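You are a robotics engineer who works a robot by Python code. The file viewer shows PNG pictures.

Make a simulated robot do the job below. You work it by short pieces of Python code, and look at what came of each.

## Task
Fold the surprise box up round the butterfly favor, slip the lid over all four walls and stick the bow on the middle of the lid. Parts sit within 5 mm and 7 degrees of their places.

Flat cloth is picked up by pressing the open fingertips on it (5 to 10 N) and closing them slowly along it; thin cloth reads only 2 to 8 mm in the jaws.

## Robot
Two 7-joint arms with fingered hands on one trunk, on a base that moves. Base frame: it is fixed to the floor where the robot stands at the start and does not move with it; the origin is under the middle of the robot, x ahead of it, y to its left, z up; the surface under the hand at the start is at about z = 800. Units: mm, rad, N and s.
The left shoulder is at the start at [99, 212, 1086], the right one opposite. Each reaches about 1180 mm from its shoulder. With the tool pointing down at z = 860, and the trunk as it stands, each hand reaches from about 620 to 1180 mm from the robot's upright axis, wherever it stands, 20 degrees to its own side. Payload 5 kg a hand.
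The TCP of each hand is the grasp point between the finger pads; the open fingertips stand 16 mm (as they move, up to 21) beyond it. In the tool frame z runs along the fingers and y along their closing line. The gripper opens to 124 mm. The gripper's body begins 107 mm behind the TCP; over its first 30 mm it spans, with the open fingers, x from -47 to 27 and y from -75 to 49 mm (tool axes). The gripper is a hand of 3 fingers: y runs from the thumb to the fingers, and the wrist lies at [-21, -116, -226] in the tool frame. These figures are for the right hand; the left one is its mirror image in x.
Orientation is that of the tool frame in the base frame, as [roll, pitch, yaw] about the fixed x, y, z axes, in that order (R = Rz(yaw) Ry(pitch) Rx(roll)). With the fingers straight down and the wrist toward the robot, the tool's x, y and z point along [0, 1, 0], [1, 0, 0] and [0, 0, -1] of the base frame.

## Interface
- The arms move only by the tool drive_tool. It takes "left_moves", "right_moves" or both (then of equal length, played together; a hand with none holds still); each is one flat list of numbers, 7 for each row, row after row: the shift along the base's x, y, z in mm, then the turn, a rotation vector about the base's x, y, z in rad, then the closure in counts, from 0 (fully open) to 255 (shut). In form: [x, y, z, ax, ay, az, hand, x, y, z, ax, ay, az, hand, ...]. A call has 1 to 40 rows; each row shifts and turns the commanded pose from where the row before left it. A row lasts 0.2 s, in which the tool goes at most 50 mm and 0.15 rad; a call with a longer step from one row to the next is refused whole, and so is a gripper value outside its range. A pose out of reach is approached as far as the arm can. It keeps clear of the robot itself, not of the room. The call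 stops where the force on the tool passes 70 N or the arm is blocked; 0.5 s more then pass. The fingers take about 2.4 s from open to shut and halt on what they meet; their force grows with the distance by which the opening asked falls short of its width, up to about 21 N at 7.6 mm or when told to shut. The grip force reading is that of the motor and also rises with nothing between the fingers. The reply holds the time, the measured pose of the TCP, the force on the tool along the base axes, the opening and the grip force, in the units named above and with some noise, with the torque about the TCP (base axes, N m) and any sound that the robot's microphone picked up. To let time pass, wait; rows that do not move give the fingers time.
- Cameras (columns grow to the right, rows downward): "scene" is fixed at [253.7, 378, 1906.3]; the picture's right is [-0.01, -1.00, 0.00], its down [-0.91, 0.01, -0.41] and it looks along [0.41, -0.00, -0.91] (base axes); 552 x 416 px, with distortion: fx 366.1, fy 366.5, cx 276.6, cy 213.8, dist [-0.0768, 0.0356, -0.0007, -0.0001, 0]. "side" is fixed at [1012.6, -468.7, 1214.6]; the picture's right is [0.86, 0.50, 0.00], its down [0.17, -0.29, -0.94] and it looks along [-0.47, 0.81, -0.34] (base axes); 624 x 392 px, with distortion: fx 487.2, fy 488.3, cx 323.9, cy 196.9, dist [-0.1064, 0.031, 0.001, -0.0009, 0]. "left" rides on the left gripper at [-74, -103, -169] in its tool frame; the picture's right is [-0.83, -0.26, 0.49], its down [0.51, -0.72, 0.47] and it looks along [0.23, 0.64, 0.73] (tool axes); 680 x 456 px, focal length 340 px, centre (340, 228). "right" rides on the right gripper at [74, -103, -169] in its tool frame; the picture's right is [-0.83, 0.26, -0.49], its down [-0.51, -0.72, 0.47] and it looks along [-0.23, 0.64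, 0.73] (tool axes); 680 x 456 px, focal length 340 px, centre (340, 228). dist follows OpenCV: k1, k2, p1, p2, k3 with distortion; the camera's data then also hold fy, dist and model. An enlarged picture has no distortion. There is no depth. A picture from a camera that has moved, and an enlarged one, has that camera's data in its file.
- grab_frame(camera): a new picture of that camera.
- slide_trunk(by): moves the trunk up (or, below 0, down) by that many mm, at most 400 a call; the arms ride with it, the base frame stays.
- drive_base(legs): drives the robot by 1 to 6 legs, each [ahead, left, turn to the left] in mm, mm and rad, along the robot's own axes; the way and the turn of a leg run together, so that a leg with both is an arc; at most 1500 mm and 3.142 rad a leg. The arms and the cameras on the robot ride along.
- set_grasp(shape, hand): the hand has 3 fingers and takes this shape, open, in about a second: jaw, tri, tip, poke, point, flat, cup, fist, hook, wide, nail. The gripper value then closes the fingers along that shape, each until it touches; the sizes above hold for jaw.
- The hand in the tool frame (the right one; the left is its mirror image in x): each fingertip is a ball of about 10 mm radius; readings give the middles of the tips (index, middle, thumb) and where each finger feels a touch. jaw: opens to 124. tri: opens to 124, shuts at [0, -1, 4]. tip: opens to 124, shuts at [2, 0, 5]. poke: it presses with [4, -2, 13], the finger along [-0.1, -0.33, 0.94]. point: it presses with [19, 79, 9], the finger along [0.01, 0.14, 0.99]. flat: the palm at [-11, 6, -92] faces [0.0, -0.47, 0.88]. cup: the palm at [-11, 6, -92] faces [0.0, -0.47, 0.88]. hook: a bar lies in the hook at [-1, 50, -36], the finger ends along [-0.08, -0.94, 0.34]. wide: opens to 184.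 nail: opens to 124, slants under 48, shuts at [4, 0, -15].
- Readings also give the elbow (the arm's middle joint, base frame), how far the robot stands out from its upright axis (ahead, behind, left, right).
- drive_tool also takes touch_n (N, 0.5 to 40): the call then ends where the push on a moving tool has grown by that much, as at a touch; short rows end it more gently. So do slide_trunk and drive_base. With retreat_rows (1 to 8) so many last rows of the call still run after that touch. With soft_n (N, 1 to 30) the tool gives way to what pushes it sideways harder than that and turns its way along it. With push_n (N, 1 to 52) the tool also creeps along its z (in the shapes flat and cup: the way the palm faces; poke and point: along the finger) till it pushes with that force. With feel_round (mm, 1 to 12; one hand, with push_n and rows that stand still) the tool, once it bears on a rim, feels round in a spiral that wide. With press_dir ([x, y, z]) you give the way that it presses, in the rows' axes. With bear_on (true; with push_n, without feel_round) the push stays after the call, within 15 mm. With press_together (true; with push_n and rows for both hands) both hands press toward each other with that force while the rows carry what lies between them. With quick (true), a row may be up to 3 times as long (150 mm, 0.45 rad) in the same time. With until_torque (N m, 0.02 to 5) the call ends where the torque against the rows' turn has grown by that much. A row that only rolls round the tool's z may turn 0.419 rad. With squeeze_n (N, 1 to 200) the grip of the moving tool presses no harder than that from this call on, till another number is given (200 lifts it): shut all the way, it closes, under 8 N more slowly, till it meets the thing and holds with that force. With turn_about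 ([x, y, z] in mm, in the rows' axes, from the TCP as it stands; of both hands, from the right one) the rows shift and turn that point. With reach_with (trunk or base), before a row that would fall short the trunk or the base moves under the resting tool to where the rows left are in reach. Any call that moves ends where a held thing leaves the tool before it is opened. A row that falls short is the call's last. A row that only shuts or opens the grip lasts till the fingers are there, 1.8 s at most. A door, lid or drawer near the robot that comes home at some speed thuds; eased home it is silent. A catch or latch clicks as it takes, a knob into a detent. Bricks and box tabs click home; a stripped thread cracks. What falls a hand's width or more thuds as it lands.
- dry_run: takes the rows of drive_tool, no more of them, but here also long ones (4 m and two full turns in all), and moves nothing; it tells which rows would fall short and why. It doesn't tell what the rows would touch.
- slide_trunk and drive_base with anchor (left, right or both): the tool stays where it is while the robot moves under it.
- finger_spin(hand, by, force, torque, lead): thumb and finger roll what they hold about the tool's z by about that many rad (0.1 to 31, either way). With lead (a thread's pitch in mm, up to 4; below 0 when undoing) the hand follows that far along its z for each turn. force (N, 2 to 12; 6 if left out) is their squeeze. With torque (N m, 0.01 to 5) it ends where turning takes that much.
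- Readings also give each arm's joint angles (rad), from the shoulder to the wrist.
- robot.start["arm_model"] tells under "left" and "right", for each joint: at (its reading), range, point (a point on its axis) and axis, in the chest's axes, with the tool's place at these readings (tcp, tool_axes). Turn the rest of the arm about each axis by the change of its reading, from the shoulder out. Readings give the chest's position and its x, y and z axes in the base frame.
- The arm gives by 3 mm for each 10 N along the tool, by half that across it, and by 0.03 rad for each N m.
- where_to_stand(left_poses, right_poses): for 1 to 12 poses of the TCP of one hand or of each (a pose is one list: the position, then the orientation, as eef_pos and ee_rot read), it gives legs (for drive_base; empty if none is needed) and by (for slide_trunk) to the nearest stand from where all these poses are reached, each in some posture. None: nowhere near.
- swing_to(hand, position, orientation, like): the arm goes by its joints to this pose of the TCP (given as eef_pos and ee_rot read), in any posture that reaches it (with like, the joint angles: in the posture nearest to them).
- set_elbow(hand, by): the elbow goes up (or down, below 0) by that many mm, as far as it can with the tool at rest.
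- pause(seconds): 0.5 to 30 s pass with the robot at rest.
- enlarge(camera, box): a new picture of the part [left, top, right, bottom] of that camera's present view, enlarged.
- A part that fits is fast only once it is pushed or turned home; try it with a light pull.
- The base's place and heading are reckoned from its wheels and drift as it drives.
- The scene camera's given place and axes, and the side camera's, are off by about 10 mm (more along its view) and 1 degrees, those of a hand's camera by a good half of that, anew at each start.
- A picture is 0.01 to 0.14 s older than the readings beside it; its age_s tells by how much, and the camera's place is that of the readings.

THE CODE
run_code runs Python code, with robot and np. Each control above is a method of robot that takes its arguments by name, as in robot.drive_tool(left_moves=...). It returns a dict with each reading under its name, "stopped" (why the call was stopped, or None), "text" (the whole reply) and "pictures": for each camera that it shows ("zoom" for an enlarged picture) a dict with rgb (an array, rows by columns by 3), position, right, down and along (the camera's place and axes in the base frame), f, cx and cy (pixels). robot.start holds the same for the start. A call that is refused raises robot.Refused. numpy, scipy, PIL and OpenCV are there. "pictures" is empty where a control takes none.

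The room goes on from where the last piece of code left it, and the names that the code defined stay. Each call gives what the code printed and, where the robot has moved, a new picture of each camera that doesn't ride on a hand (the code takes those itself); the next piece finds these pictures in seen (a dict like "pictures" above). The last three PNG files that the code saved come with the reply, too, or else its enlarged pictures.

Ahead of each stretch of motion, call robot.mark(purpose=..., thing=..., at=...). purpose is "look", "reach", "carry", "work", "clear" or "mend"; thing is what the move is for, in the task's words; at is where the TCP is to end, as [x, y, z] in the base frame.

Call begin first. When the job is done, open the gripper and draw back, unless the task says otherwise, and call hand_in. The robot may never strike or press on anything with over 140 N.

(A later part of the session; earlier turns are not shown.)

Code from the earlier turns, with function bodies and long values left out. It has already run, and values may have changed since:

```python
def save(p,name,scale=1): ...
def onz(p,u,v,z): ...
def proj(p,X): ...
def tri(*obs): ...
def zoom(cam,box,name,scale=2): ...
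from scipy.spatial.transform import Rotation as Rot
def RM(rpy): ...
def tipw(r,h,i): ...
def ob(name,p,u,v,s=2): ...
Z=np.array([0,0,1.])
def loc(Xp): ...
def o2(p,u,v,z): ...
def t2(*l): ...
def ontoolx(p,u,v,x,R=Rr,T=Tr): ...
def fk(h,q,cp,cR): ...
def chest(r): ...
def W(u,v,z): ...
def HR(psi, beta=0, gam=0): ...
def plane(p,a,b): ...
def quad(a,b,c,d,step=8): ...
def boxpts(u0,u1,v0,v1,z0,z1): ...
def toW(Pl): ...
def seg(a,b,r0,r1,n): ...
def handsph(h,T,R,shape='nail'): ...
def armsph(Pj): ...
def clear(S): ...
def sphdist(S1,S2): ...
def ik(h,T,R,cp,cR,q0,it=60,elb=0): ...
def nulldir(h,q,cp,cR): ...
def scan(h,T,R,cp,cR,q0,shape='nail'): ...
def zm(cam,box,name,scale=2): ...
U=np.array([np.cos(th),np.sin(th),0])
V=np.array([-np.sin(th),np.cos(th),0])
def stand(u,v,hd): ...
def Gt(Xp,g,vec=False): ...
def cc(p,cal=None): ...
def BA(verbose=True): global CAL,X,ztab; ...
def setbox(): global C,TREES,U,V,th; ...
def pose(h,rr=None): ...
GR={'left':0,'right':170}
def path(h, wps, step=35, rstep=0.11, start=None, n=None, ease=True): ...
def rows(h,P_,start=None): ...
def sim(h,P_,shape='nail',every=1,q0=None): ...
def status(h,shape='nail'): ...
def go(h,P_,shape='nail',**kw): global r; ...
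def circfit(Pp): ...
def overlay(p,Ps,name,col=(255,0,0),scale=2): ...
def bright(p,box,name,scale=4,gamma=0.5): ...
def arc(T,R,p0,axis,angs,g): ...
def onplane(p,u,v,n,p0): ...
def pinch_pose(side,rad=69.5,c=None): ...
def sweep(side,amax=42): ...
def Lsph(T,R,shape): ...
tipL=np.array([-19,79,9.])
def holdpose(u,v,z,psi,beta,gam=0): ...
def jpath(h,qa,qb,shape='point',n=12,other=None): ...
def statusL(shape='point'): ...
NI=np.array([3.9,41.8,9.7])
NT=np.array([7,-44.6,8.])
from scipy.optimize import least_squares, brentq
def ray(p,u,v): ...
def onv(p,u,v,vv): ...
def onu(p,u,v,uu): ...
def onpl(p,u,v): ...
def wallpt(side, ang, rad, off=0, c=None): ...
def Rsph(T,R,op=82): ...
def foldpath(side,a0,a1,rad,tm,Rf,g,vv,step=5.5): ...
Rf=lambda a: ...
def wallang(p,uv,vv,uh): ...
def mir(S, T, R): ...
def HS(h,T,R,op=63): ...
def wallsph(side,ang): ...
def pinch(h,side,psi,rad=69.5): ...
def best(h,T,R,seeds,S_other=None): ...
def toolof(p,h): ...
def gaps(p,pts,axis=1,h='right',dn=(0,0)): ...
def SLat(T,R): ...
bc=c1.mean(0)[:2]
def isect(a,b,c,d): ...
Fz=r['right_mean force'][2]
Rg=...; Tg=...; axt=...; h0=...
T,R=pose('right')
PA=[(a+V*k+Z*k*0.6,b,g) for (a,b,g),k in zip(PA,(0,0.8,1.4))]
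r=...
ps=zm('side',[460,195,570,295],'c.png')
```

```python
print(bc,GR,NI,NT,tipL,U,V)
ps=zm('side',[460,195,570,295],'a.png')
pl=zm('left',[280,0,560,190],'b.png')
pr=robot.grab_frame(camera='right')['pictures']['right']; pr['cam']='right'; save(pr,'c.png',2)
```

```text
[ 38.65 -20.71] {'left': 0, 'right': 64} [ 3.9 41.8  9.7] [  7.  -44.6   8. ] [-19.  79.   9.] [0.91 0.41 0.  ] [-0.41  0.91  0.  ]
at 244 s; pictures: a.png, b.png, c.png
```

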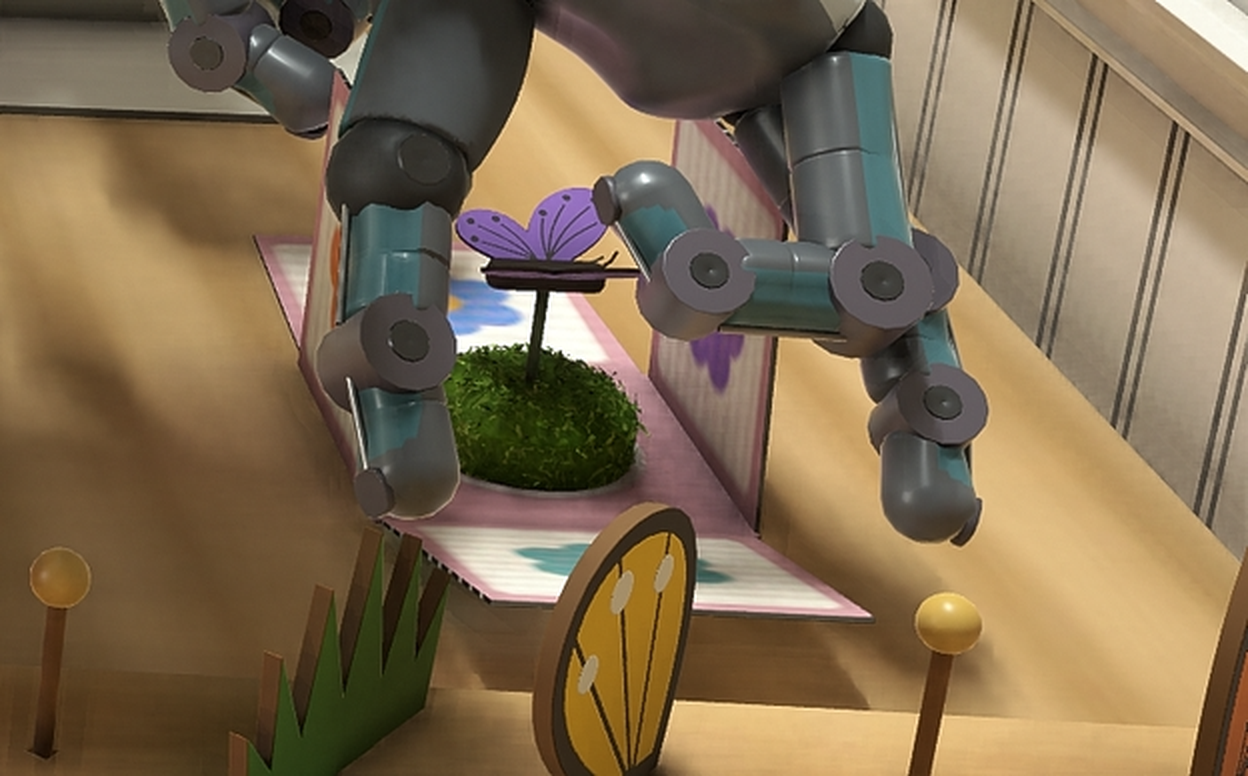

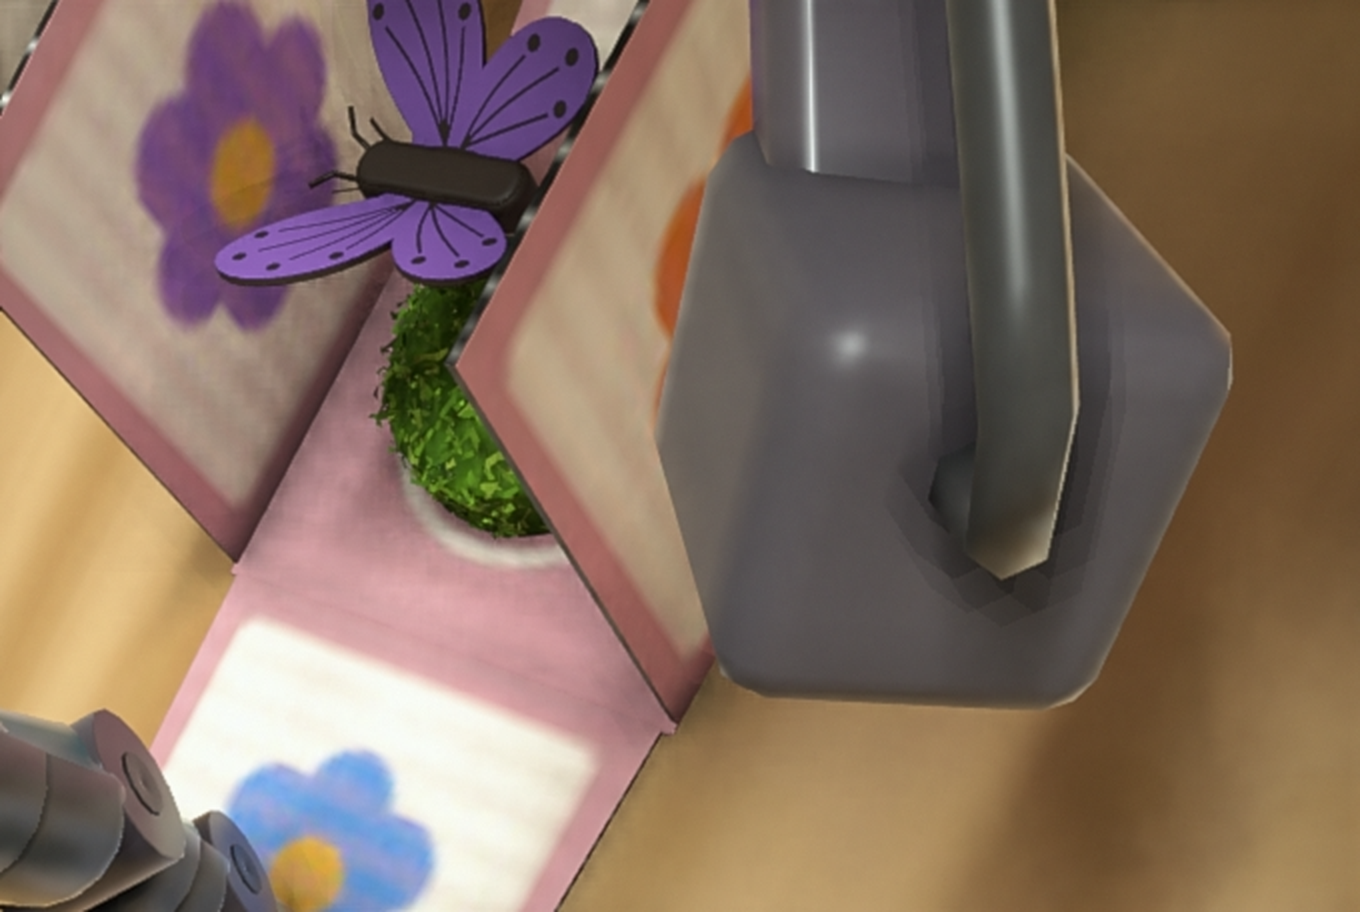

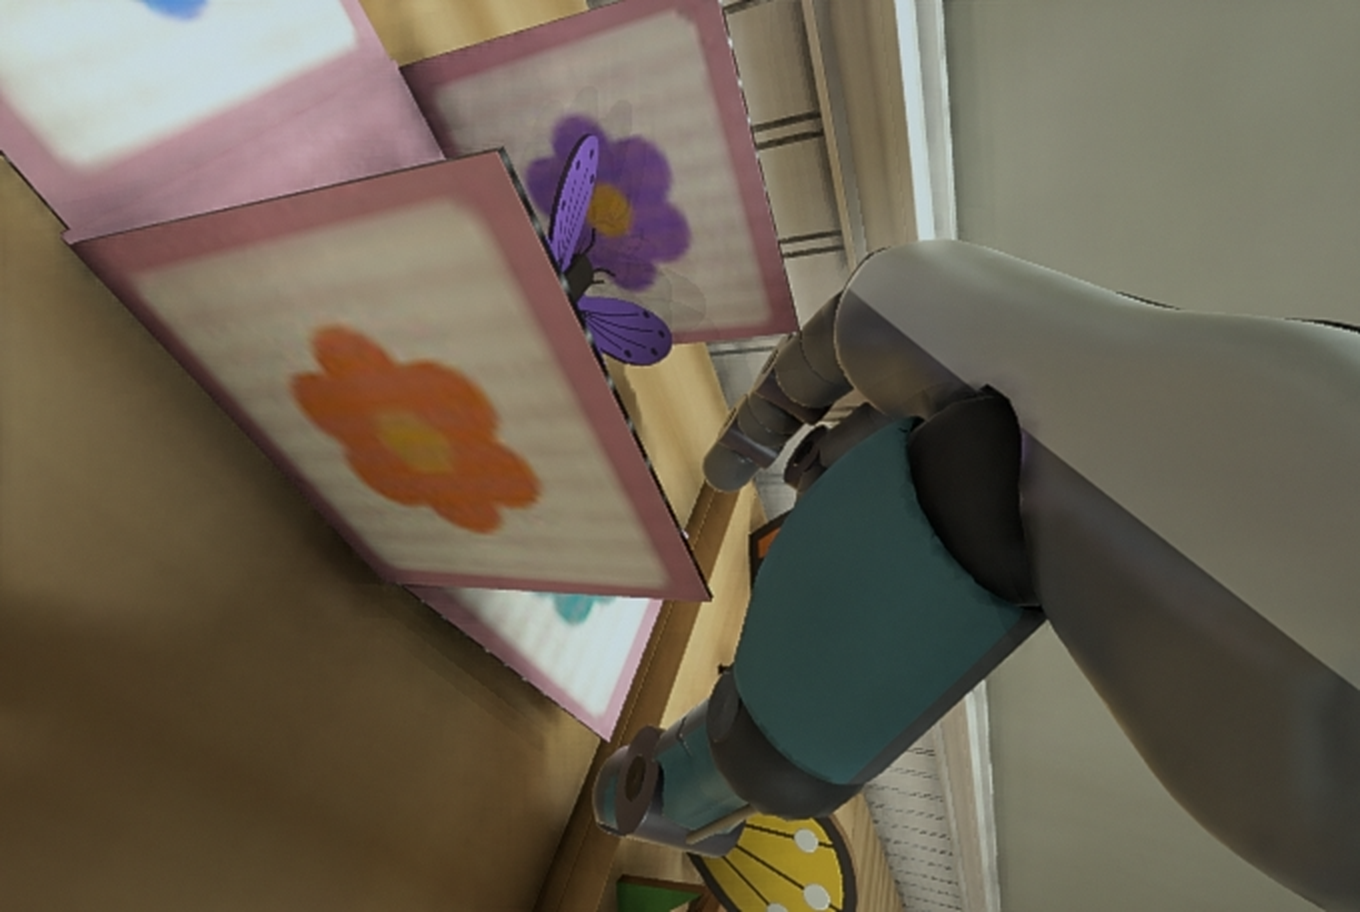

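```python
for uv,uu in (((490,601),bc[0]-40.75),((873,618),bc[0]+40.75)):
    a=onu(ps,*uv,uu); print(a.round(1))
# solve z by width
zc=brentq(lambda z:np.linalg.norm(o2(ps,490,601,z)-o2(ps,873,618,z))-81.5,770,860); print(zc,loc(o2(ps,490,601,zc)),loc(o2(ps,873,618,zc)))
X,res=t2((ps,490,601),(pr,608,740)); print(loc(X),res)
for ang in (10,12,14,16,18):
    t=W(1,0,0)-W(0,0,0)
    print(ang,[(proj(cc(ps),wallpt((0,-1),ang,85.5)+t*k*40.75)*2).round() for k in(-1,1)], (proj(cc(pr),wallpt((0,-1),ang,85.5)-t*40.75)*2).round())
print([(proj(cc(ps),W(bc[0]+k*44.7,bc[1]-44.7,800.6))*2).round() for k in(-1,1)],[(proj(cc(pr),W(bc[0]-44.7,bc[1]+k*44.7,800.6))*2).round() for k in(-1,1)])
status('right'); statusL()
print([loc(tipw(r,'right',i)).round(1) for i in range(3)])
```

```text
[  -2.1 -144.5  822.2]
[  79.4 -144.9  822.3]
822.7955208263853 [  -2.47 -145.62  822.8 ] [  79.03 -145.81  822.8 ]
[  -2.1  -146.56  823.7 ] [0.8 0.8]
10 [array([492., 640.]), array([875., 656.])] [587. 742.]
12 [array([493., 626.]), array([877., 643.])] [594. 743.]
14 [array([494., 613.]), array([878., 630.])] [602. 743.]
16 [array([495., 600.]), array([879., 617.])] [609. 744.]
18 [array([495., 586.]), array([879., 603.])] [616. 744.]
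[array([378., 521.]), array([758., 537.])] [array([390., 587.]), array([ 66., 249.])]
right t 244.2 TCP [  40.94 -125.94  848.1 ] psi 3.2 beta 1.9 gam 39.8 open 90.4 gf 0.0 F [-0.1, -0.2, 0.4] [-0.04, -0.11, -0.14] stopped None
   elbow [-196. -417. 1147.] q [1.234, 0.513, -1.58, 1.662, 0.3, -1.777, 1.061] arm {'ply': 56.0, 'sur': 172.0, 'rack': 89.0, 'stem': 548.0, 'wall': 236.0} hand {'ply': 93.0, 'sur': 149.0, 'rack': 49.0, 'stem': 538.0, 'wall': 88.0} tips [[-0.1, 56.1, 4.7], [-12.8, -4.8, -57.2], [0.1, -58.2, 2.9]]
   ['left_still pressing with: 3', 'left_touch: [[-26.3, 85.6, 6.5], -, -]']
left t 244.2 TCP [-19.59 136.9  834.5 ] tip [ 34.82  84.88 802.63] psi -29.9 beta 15.7 gam -5.6 F [-1.4, 0.2, 3.6] [-0.69, 0.63, 2.81] stopped None
   elbow [-297.  449. 1325.] q [1.705, 0.593, -2.124, 1.689, 1.082, -0.728, 0.656] arm {'ply': 53.0, 'sur': 50.0, 'rack': 331.0, 'stem': 269.0, 'wall': 225.0} hand {'ply': 95.0, 'sur': 25.0, 'rack': 246.0, 'stem': 401.0, 'wall': 155.0} tips [[-18.6, 78.0, 0.4], [13.9, -9.4, -68.3], [-23.1, 36.8, -31.3]]
[array([  97. , -125.9,  842.7]), array([ 36.4, -99.3, 900.3]), array([ -17.1, -131. ,  847.8])]
at 244 s; pictures: none, as the robot has not moved
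```

```python
tm=np.array([0,-1.2,4.2]); SD=(0,-1)
Rf=lambda a:HR(-0.5,-0.9,np.interp(a,[15,76],[8,-12]))
T1=wallpt(SD,15,72,1.5)-Rf(15)@tm
P1=path('right',[(T1,Rf(15),64)],step=12,rstep=0.09)
P2=foldpath(SD,15,76,72,tm,Rf,105,bc)
first=wallsph((1,0),93)+wallsph((-1,0),90)
SLn=SLat(*pose('left'))
for T,R,g in P1+P2:
    S=HS('right',T,R,92 if g==64 else 82)
    print(loc(T).round(1),g,clear(S)['rack'],'first %.1f'%sphdist(S,first),'left %.0f'%sphdist(S,SLn))
sim('right',P1+P2,every=4)
print(robot.dry_run(right_moves=rows('right',P1+P2))['text'])
```

```text
[  40.8 -126.8  845.7] 64 36.0 first 13.6 left 29
[  40.7 -127.8  842.5] 64 35.0 first 16.8 left 42
[  40.5 -129.   838.9] 64 35.0 first 21.0 left 58
[  40.4 -130.4  835. ] 64 33.0 first 26.0 left 67
[  40.2 -131.7  831.2] 64 32.0 first 31.2 left 73
[  40.  -132.9  827.5] 64 30.0 first 36.4 left 80
[  39.9 -134.   824.4] 64 27.0 first 41.1 left 88
[  39.8 -134.8  822. ] 64 24.0 first 44.9 left 94
[  39.8 -132.6  829.5] 105 25.0 first 46.5 left 93
[  39.8 -130.2  835.4] 105 26.0 first 48.2 left 94
[  39.8 -127.4  841.1] 105 28.0 first 49.3 left 95
[  39.8 -124.1  846.5] 105 30.0 first 48.0 left 96
[  39.8 -120.3  851.5] 105 33.0 first 45.6 left 97
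[  39.8 -116.   856.2] 105 36.0 first 42.4 left 98
[  39.8 -111.4  860.4] 105 39.0 first 38.0 left 98
[  39.8 -106.4  864.3] 105 42.0 first 33.1 left 99
[  39.8 -101.1  867.6] 105 45.0 first 27.9 left 100
[ 39.8 -95.5 870.5] 105 49.0 first 22.4 left 100
[ 39.8 -89.7 872.8] 105 53.0 first 16.9 left 100
[ 39.8 -83.7 874.6] 105 57.0 first 10.8 left 100
0 [  41. -127.  846.] True elb [-199. -426. 1148.] ply 57.0 hand rack 48.0 [ 1.22  0.53 -1.56  1.68  0.3  -1.74  1.09]
4 [  40. -132.  831.] True elb [-231. -485. 1140.] ply 61.0 hand rack 35.0 [ 1.15  0.66 -1.46  1.77  0.33 -1.51  1.23]
8 [  40. -133.  830.] True elb [-257. -525. 1139.] ply 76.0 hand rack 25.0 [ 1.09  0.75 -1.38  1.82  0.36 -1.33  1.33]
12 [  40. -120.  851.] True elb [-264. -539. 1145.] ply 82.0 hand rack 33.0 [ 1.08  0.78 -1.34  1.86  0.4  -1.26  1.36]
16 [  40. -101.  868.] True elb [-269. -545. 1145.] ply 86.0 hand rack 45.0 [ 1.07  0.8  -1.3   1.88  0.43 -1.18  1.4 ]
19 [ 40. -84. 875.] True elb [-272. -546. 1141.] ply 87.0 hand rack 57.0 [ 1.05  0.8  -1.28  1.88  0.44 -1.12  1.43]
every row is in reach
right fingertips at the last pose, as now bent (base frame): [[977.0, 393.0, 871.0], [930.0, 345.0, 928.0], [872.0, 347.0, 871.0]]
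at 244 s; pictures: scene, side
```

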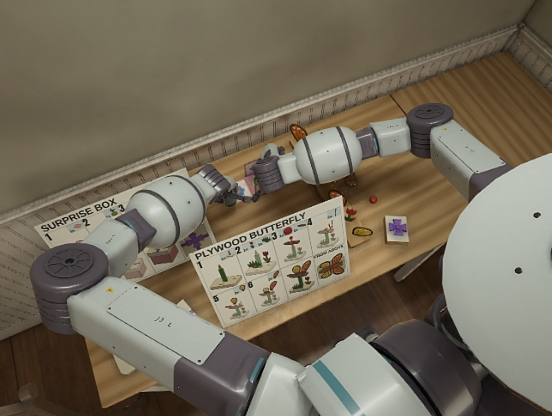

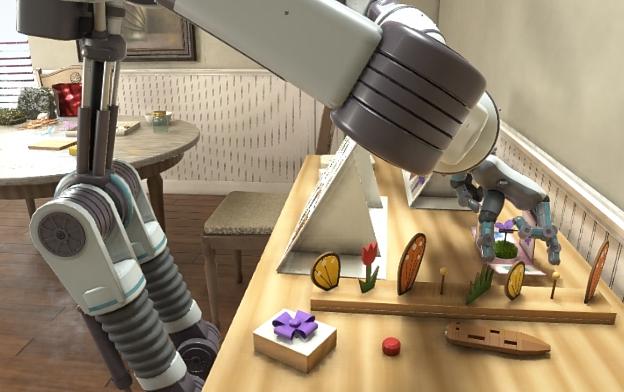

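```python
robot.mark(purpose='reach',thing='teal wall of the surprise box',at=[float(x) for x in T1])
go('right',P1,touch_n=3)
ps=zm('side',[460,195,570,295],'a.png')
pr=zm('right',[220,250,460,420],'c.png')
print([loc(tipw(r,'right',i)).round(1) for i in range(3)])
```

```text
right t 246.3 TCP [  38.66 -134.67  822.4 ] psi -0.6 beta -0.5 gam 8.1 open 90.4 gf 0.2 F [0.4, -0.5, -0.4] None stopped None
   elbow [-253. -519. 1139.] q [1.098, 0.738, -1.405, 1.801, 0.356, -1.349, 1.326] arm {'ply': 74.0, 'sur': 287.0, 'rack': 77.0, 'stem': 661.0, 'wall': 239.0} hand {'ply': 94.0, 'sur': 220.0, 'rack': 25.0, 'stem': 606.0, 'wall': 90.0} tips [[-0.1, 56.1, 4.7], [-12.8, -4.8, -57.2], [-0.1, -56.9, 3.1]]
   ['left_still pressing with: 3', 'left_touch: [[-25.3, 85.8, 6.9], -, -]']
[array([  94.8, -136.1,  818.3]), array([  33.3, -139.2,  880.8]), array([ -18.2, -134.6,  818.8])]
at 246 s; pictures: scene, side, a.png, c.png
```

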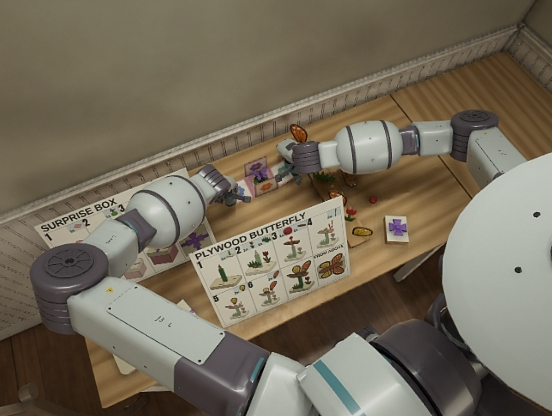

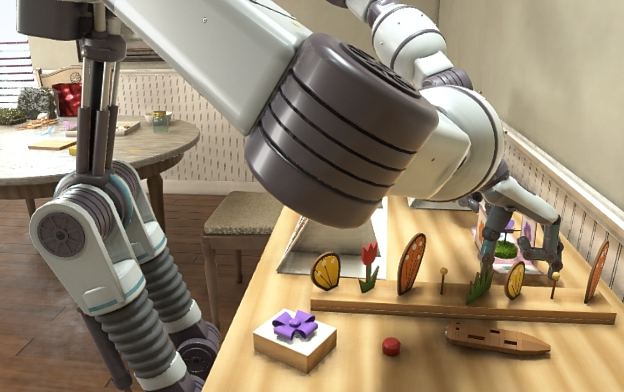

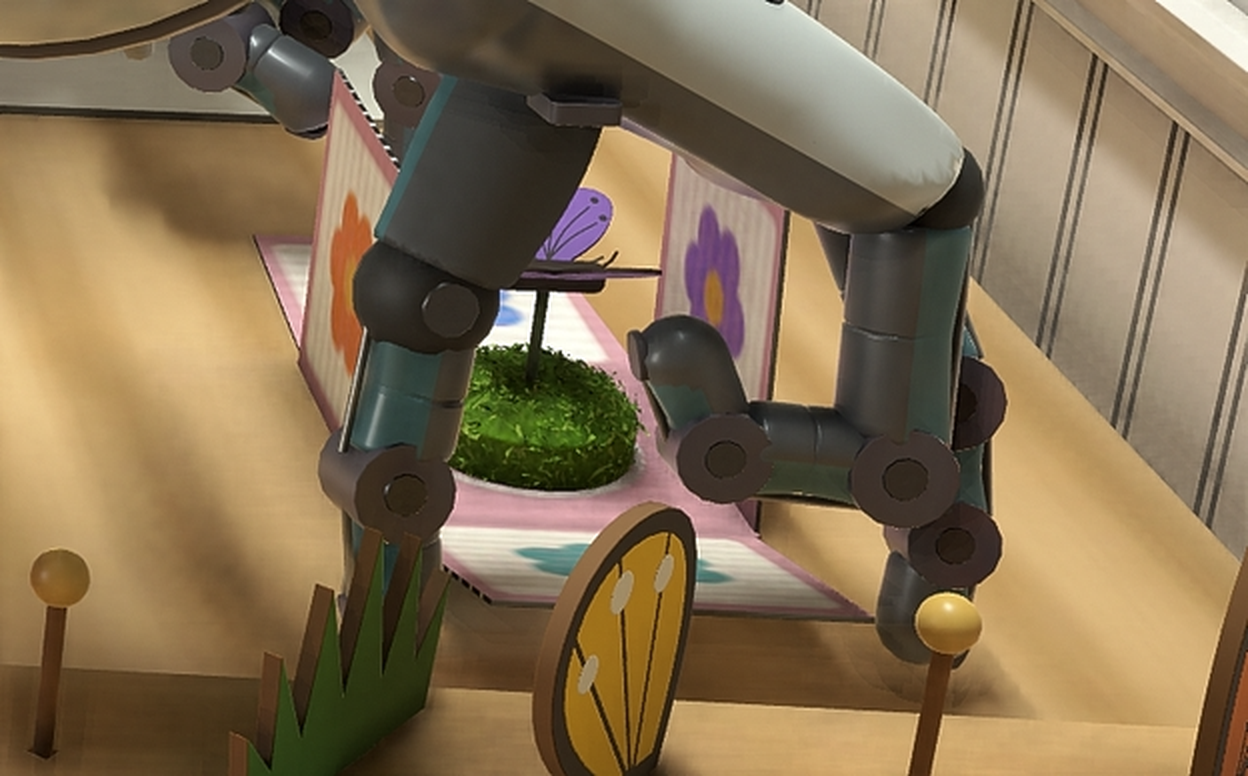

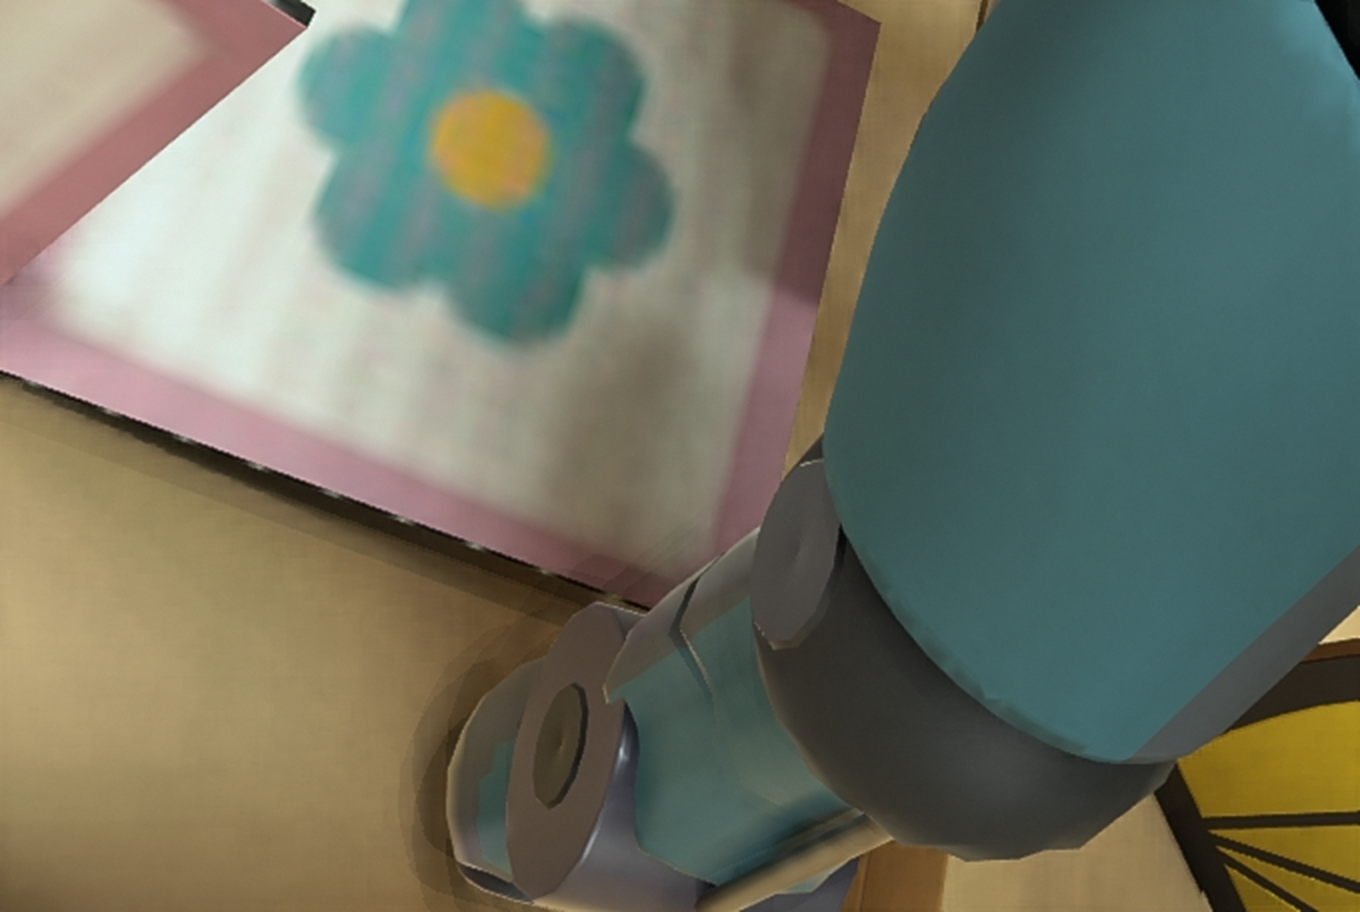

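```python
robot.mark(purpose='work',thing='teal wall of the surprise box',at=[float(x) for x in P2[-1][0]])
T,R=pose('right')
go('right',[(T,R,105)]*4,squeeze_n=4.5)
print([loc(tipw(r,'right',i)).round(1) for i in range(3)])
if r['right_gripper_width']>76:
    go('right',P2)
ps=zm('side',[460,185,570,285],'a.png')
pl=zm('left',[280,0,560,190],'b.png')
pr=robot.grab_frame(camera='right')['pictures']['right']; pr['cam']='right'; save(pr,'c.png',2)
print([loc(tipw(r,'right',i)).round(1) for i in range(3)])
```

```text
right t 247.9 TCP [  38.49 -134.82  822.6 ] psi -0.7 beta -0.6 gam 8.3 open 74.2 gf 4.4 F [0.2, -0.5, 0.0] [0.36, -0.1, 0.23] stopped None
   elbow [-253. -519. 1139.] q [1.098, 0.738, -1.403, 1.801, 0.354, -1.351, 1.328] arm {'ply': 74.0, 'sur': 287.0, 'rack': 77.0, 'stem': 661.0, 'wall': 239.0} hand {'ply': 93.0, 'sur': 220.0, 'rack': 25.0, 'stem': 605.0, 'wall': 90.0} tips [[-0.1, 46.0, 5.1], [-12.8, -3.6, -66.3], [0.4, -49.5, 4.4]]
   ['left_still pressing with: 3', 'left_touch: [[-25.4, 84.9, 7.8], -, -]', 'right_touch: [[0.8, 40.3, 0.3], -, [1.0, -41.8, -0.4]]']
[array([  84.5, -136.2,  818. ]), array([  34.1, -137.9,  890. ]), array([ -11. , -134.4,  817.7])]
[array([  84.5, -136.2,  818. ]), array([  34.1, -137.9,  890. ]), array([ -11. , -134.4,  817.7])]
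at 248 s; pictures: scene, side, a.png, b.png, c.png
```

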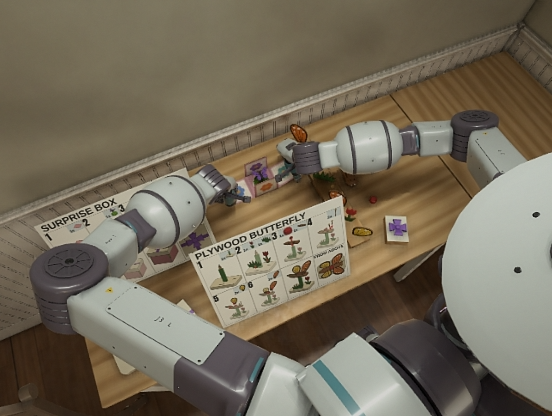

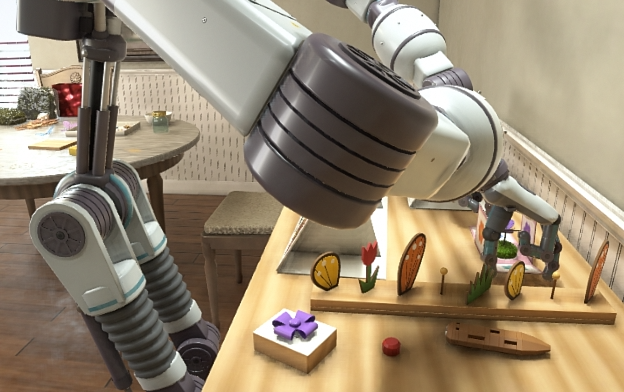

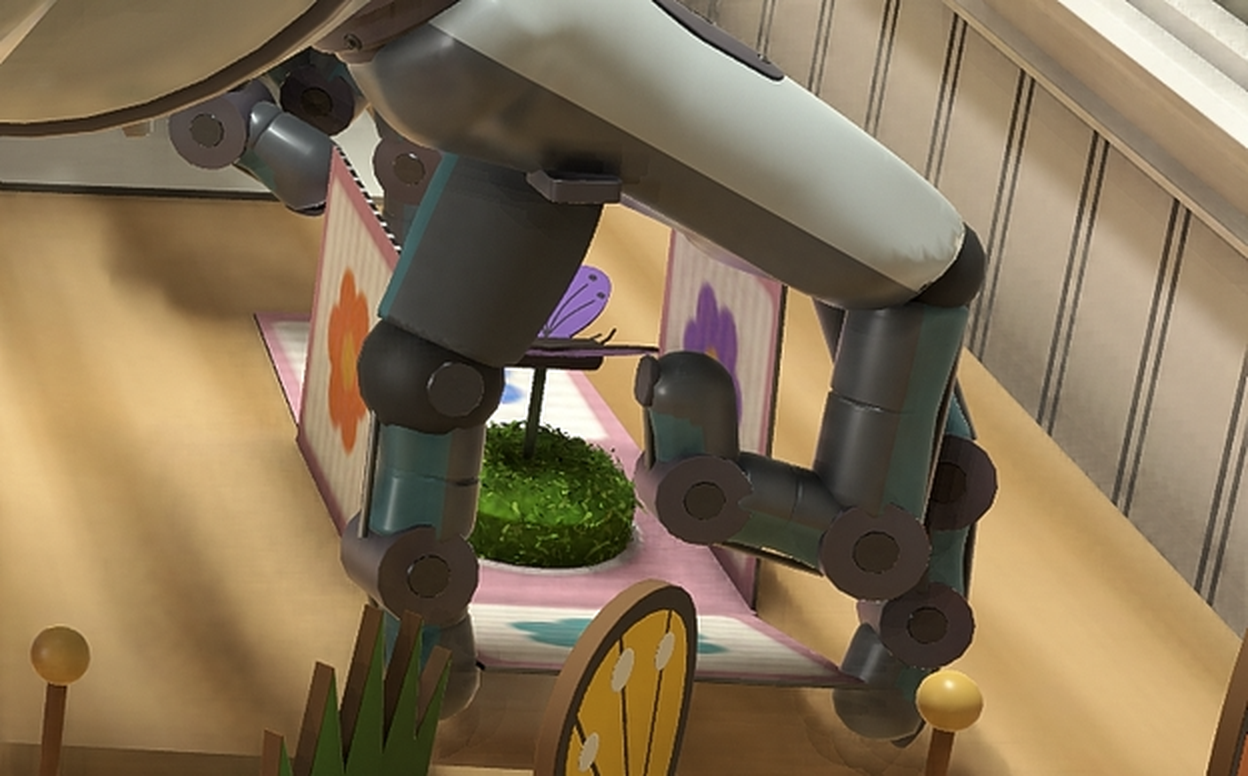

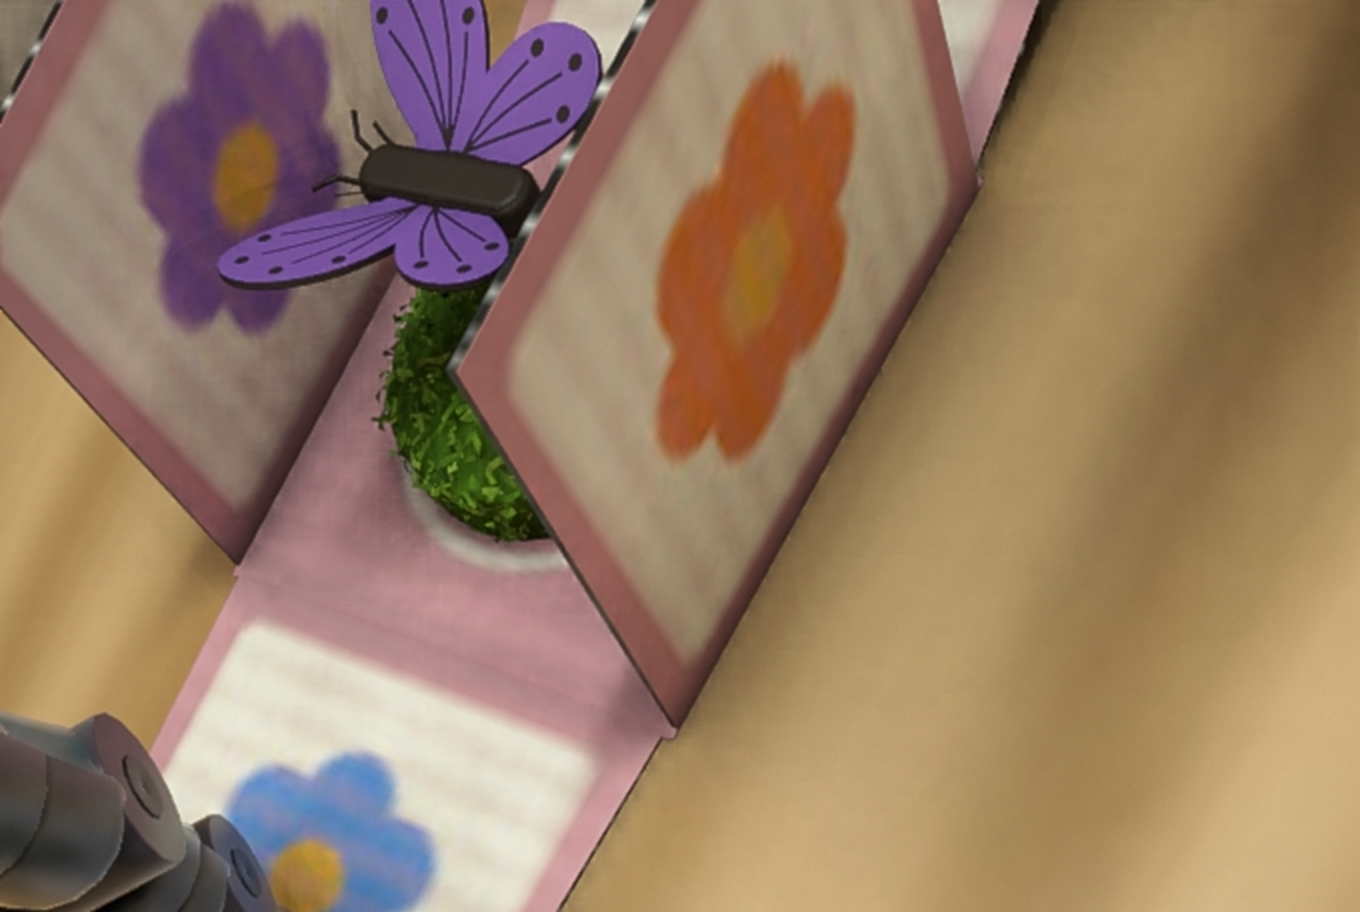

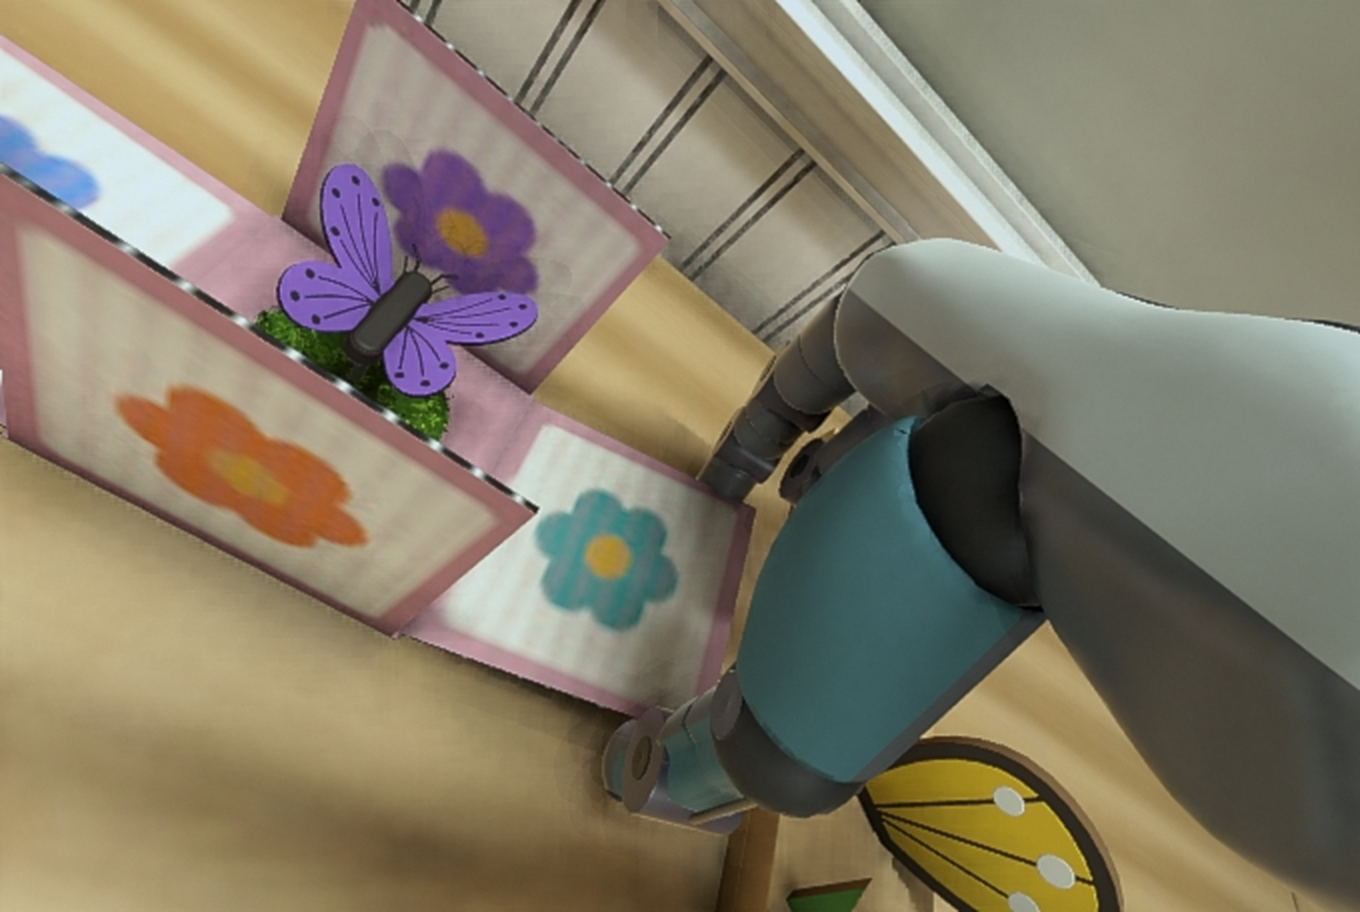

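```python
T,R=pose('right'); tm2=np.array([0.5,-1,1.5]); c0=loc(T+R@tm2); dv=-(c0[1]-(bc[1]-44.7)); dz=c0[2]-800.6
a0=np.degrees(np.arctan2(dz,dv)); rad=np.hypot(dv,dz); print(c0,a0,rad)
Rf=lambda a:HR(-0.5,-0.6,np.interp(a,[a0,76],[8.2,-17]))
P2=foldpath(SD,a0,76,rad,tm2,Rf,105,np.array([c0[0]+0.3,bc[1]]),step=5)
robot.mark(purpose='work',thing='teal wall of the surprise box',at=[float(x) for x in P2[-1][0]])
go('right',P2)
ps=zm('side',[460,185,570,285],'a.png')
pl=zm('left',[280,0,560,190],'b.png')
pr=robot.grab_frame(camera='right')['pictures']['right']; pr['cam']='right'; save(pr,'c.png',2)
print([loc(tipw(r,'right',i)).round(1) for i in range(3)])
```

```text
[  37.51 -134.52  821.03] 16.469654064366765 72.07349256473479
right t 250.9 TCP [ 41.02 -83.11 871.7 ] psi -0.7 beta -0.6 gam -17.1 open 69.4 gf 0.3 F [0.0, 0.1, -0.4] None stopped None
   elbow [-283. -557. 1136.] q [1.026, 0.827, -1.26, 1.878, 0.454, -1.021, 1.466] arm {'ply': 94.0, 'sur': 336.0, 'rack': 102.0, 'stem': 709.0, 'wall': 239.0} hand {'ply': 98.0, 'sur': 252.0, 'rack': 50.0, 'stem': 634.0, 'wall': 88.0} tips [[-0.9, 41.8, 0.8], [-12.9, -4.4, -58.1], [0.3, -47.5, 2.4]]
   ['left_still pressing with: 3', 'left_touch: [[-25.8, 84.8, 6.1], -, -]', 'right_touch: [-, -, [7.8, -41.1, 4.6]]']
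[array([ 82.8, -84.2, 871.1]), array([  35.8, -112.5,  923.4]), array([ -6.4, -81.6, 869. ])]
at 251 s; pictures: scene, side, a.png, b.png, c.png
```

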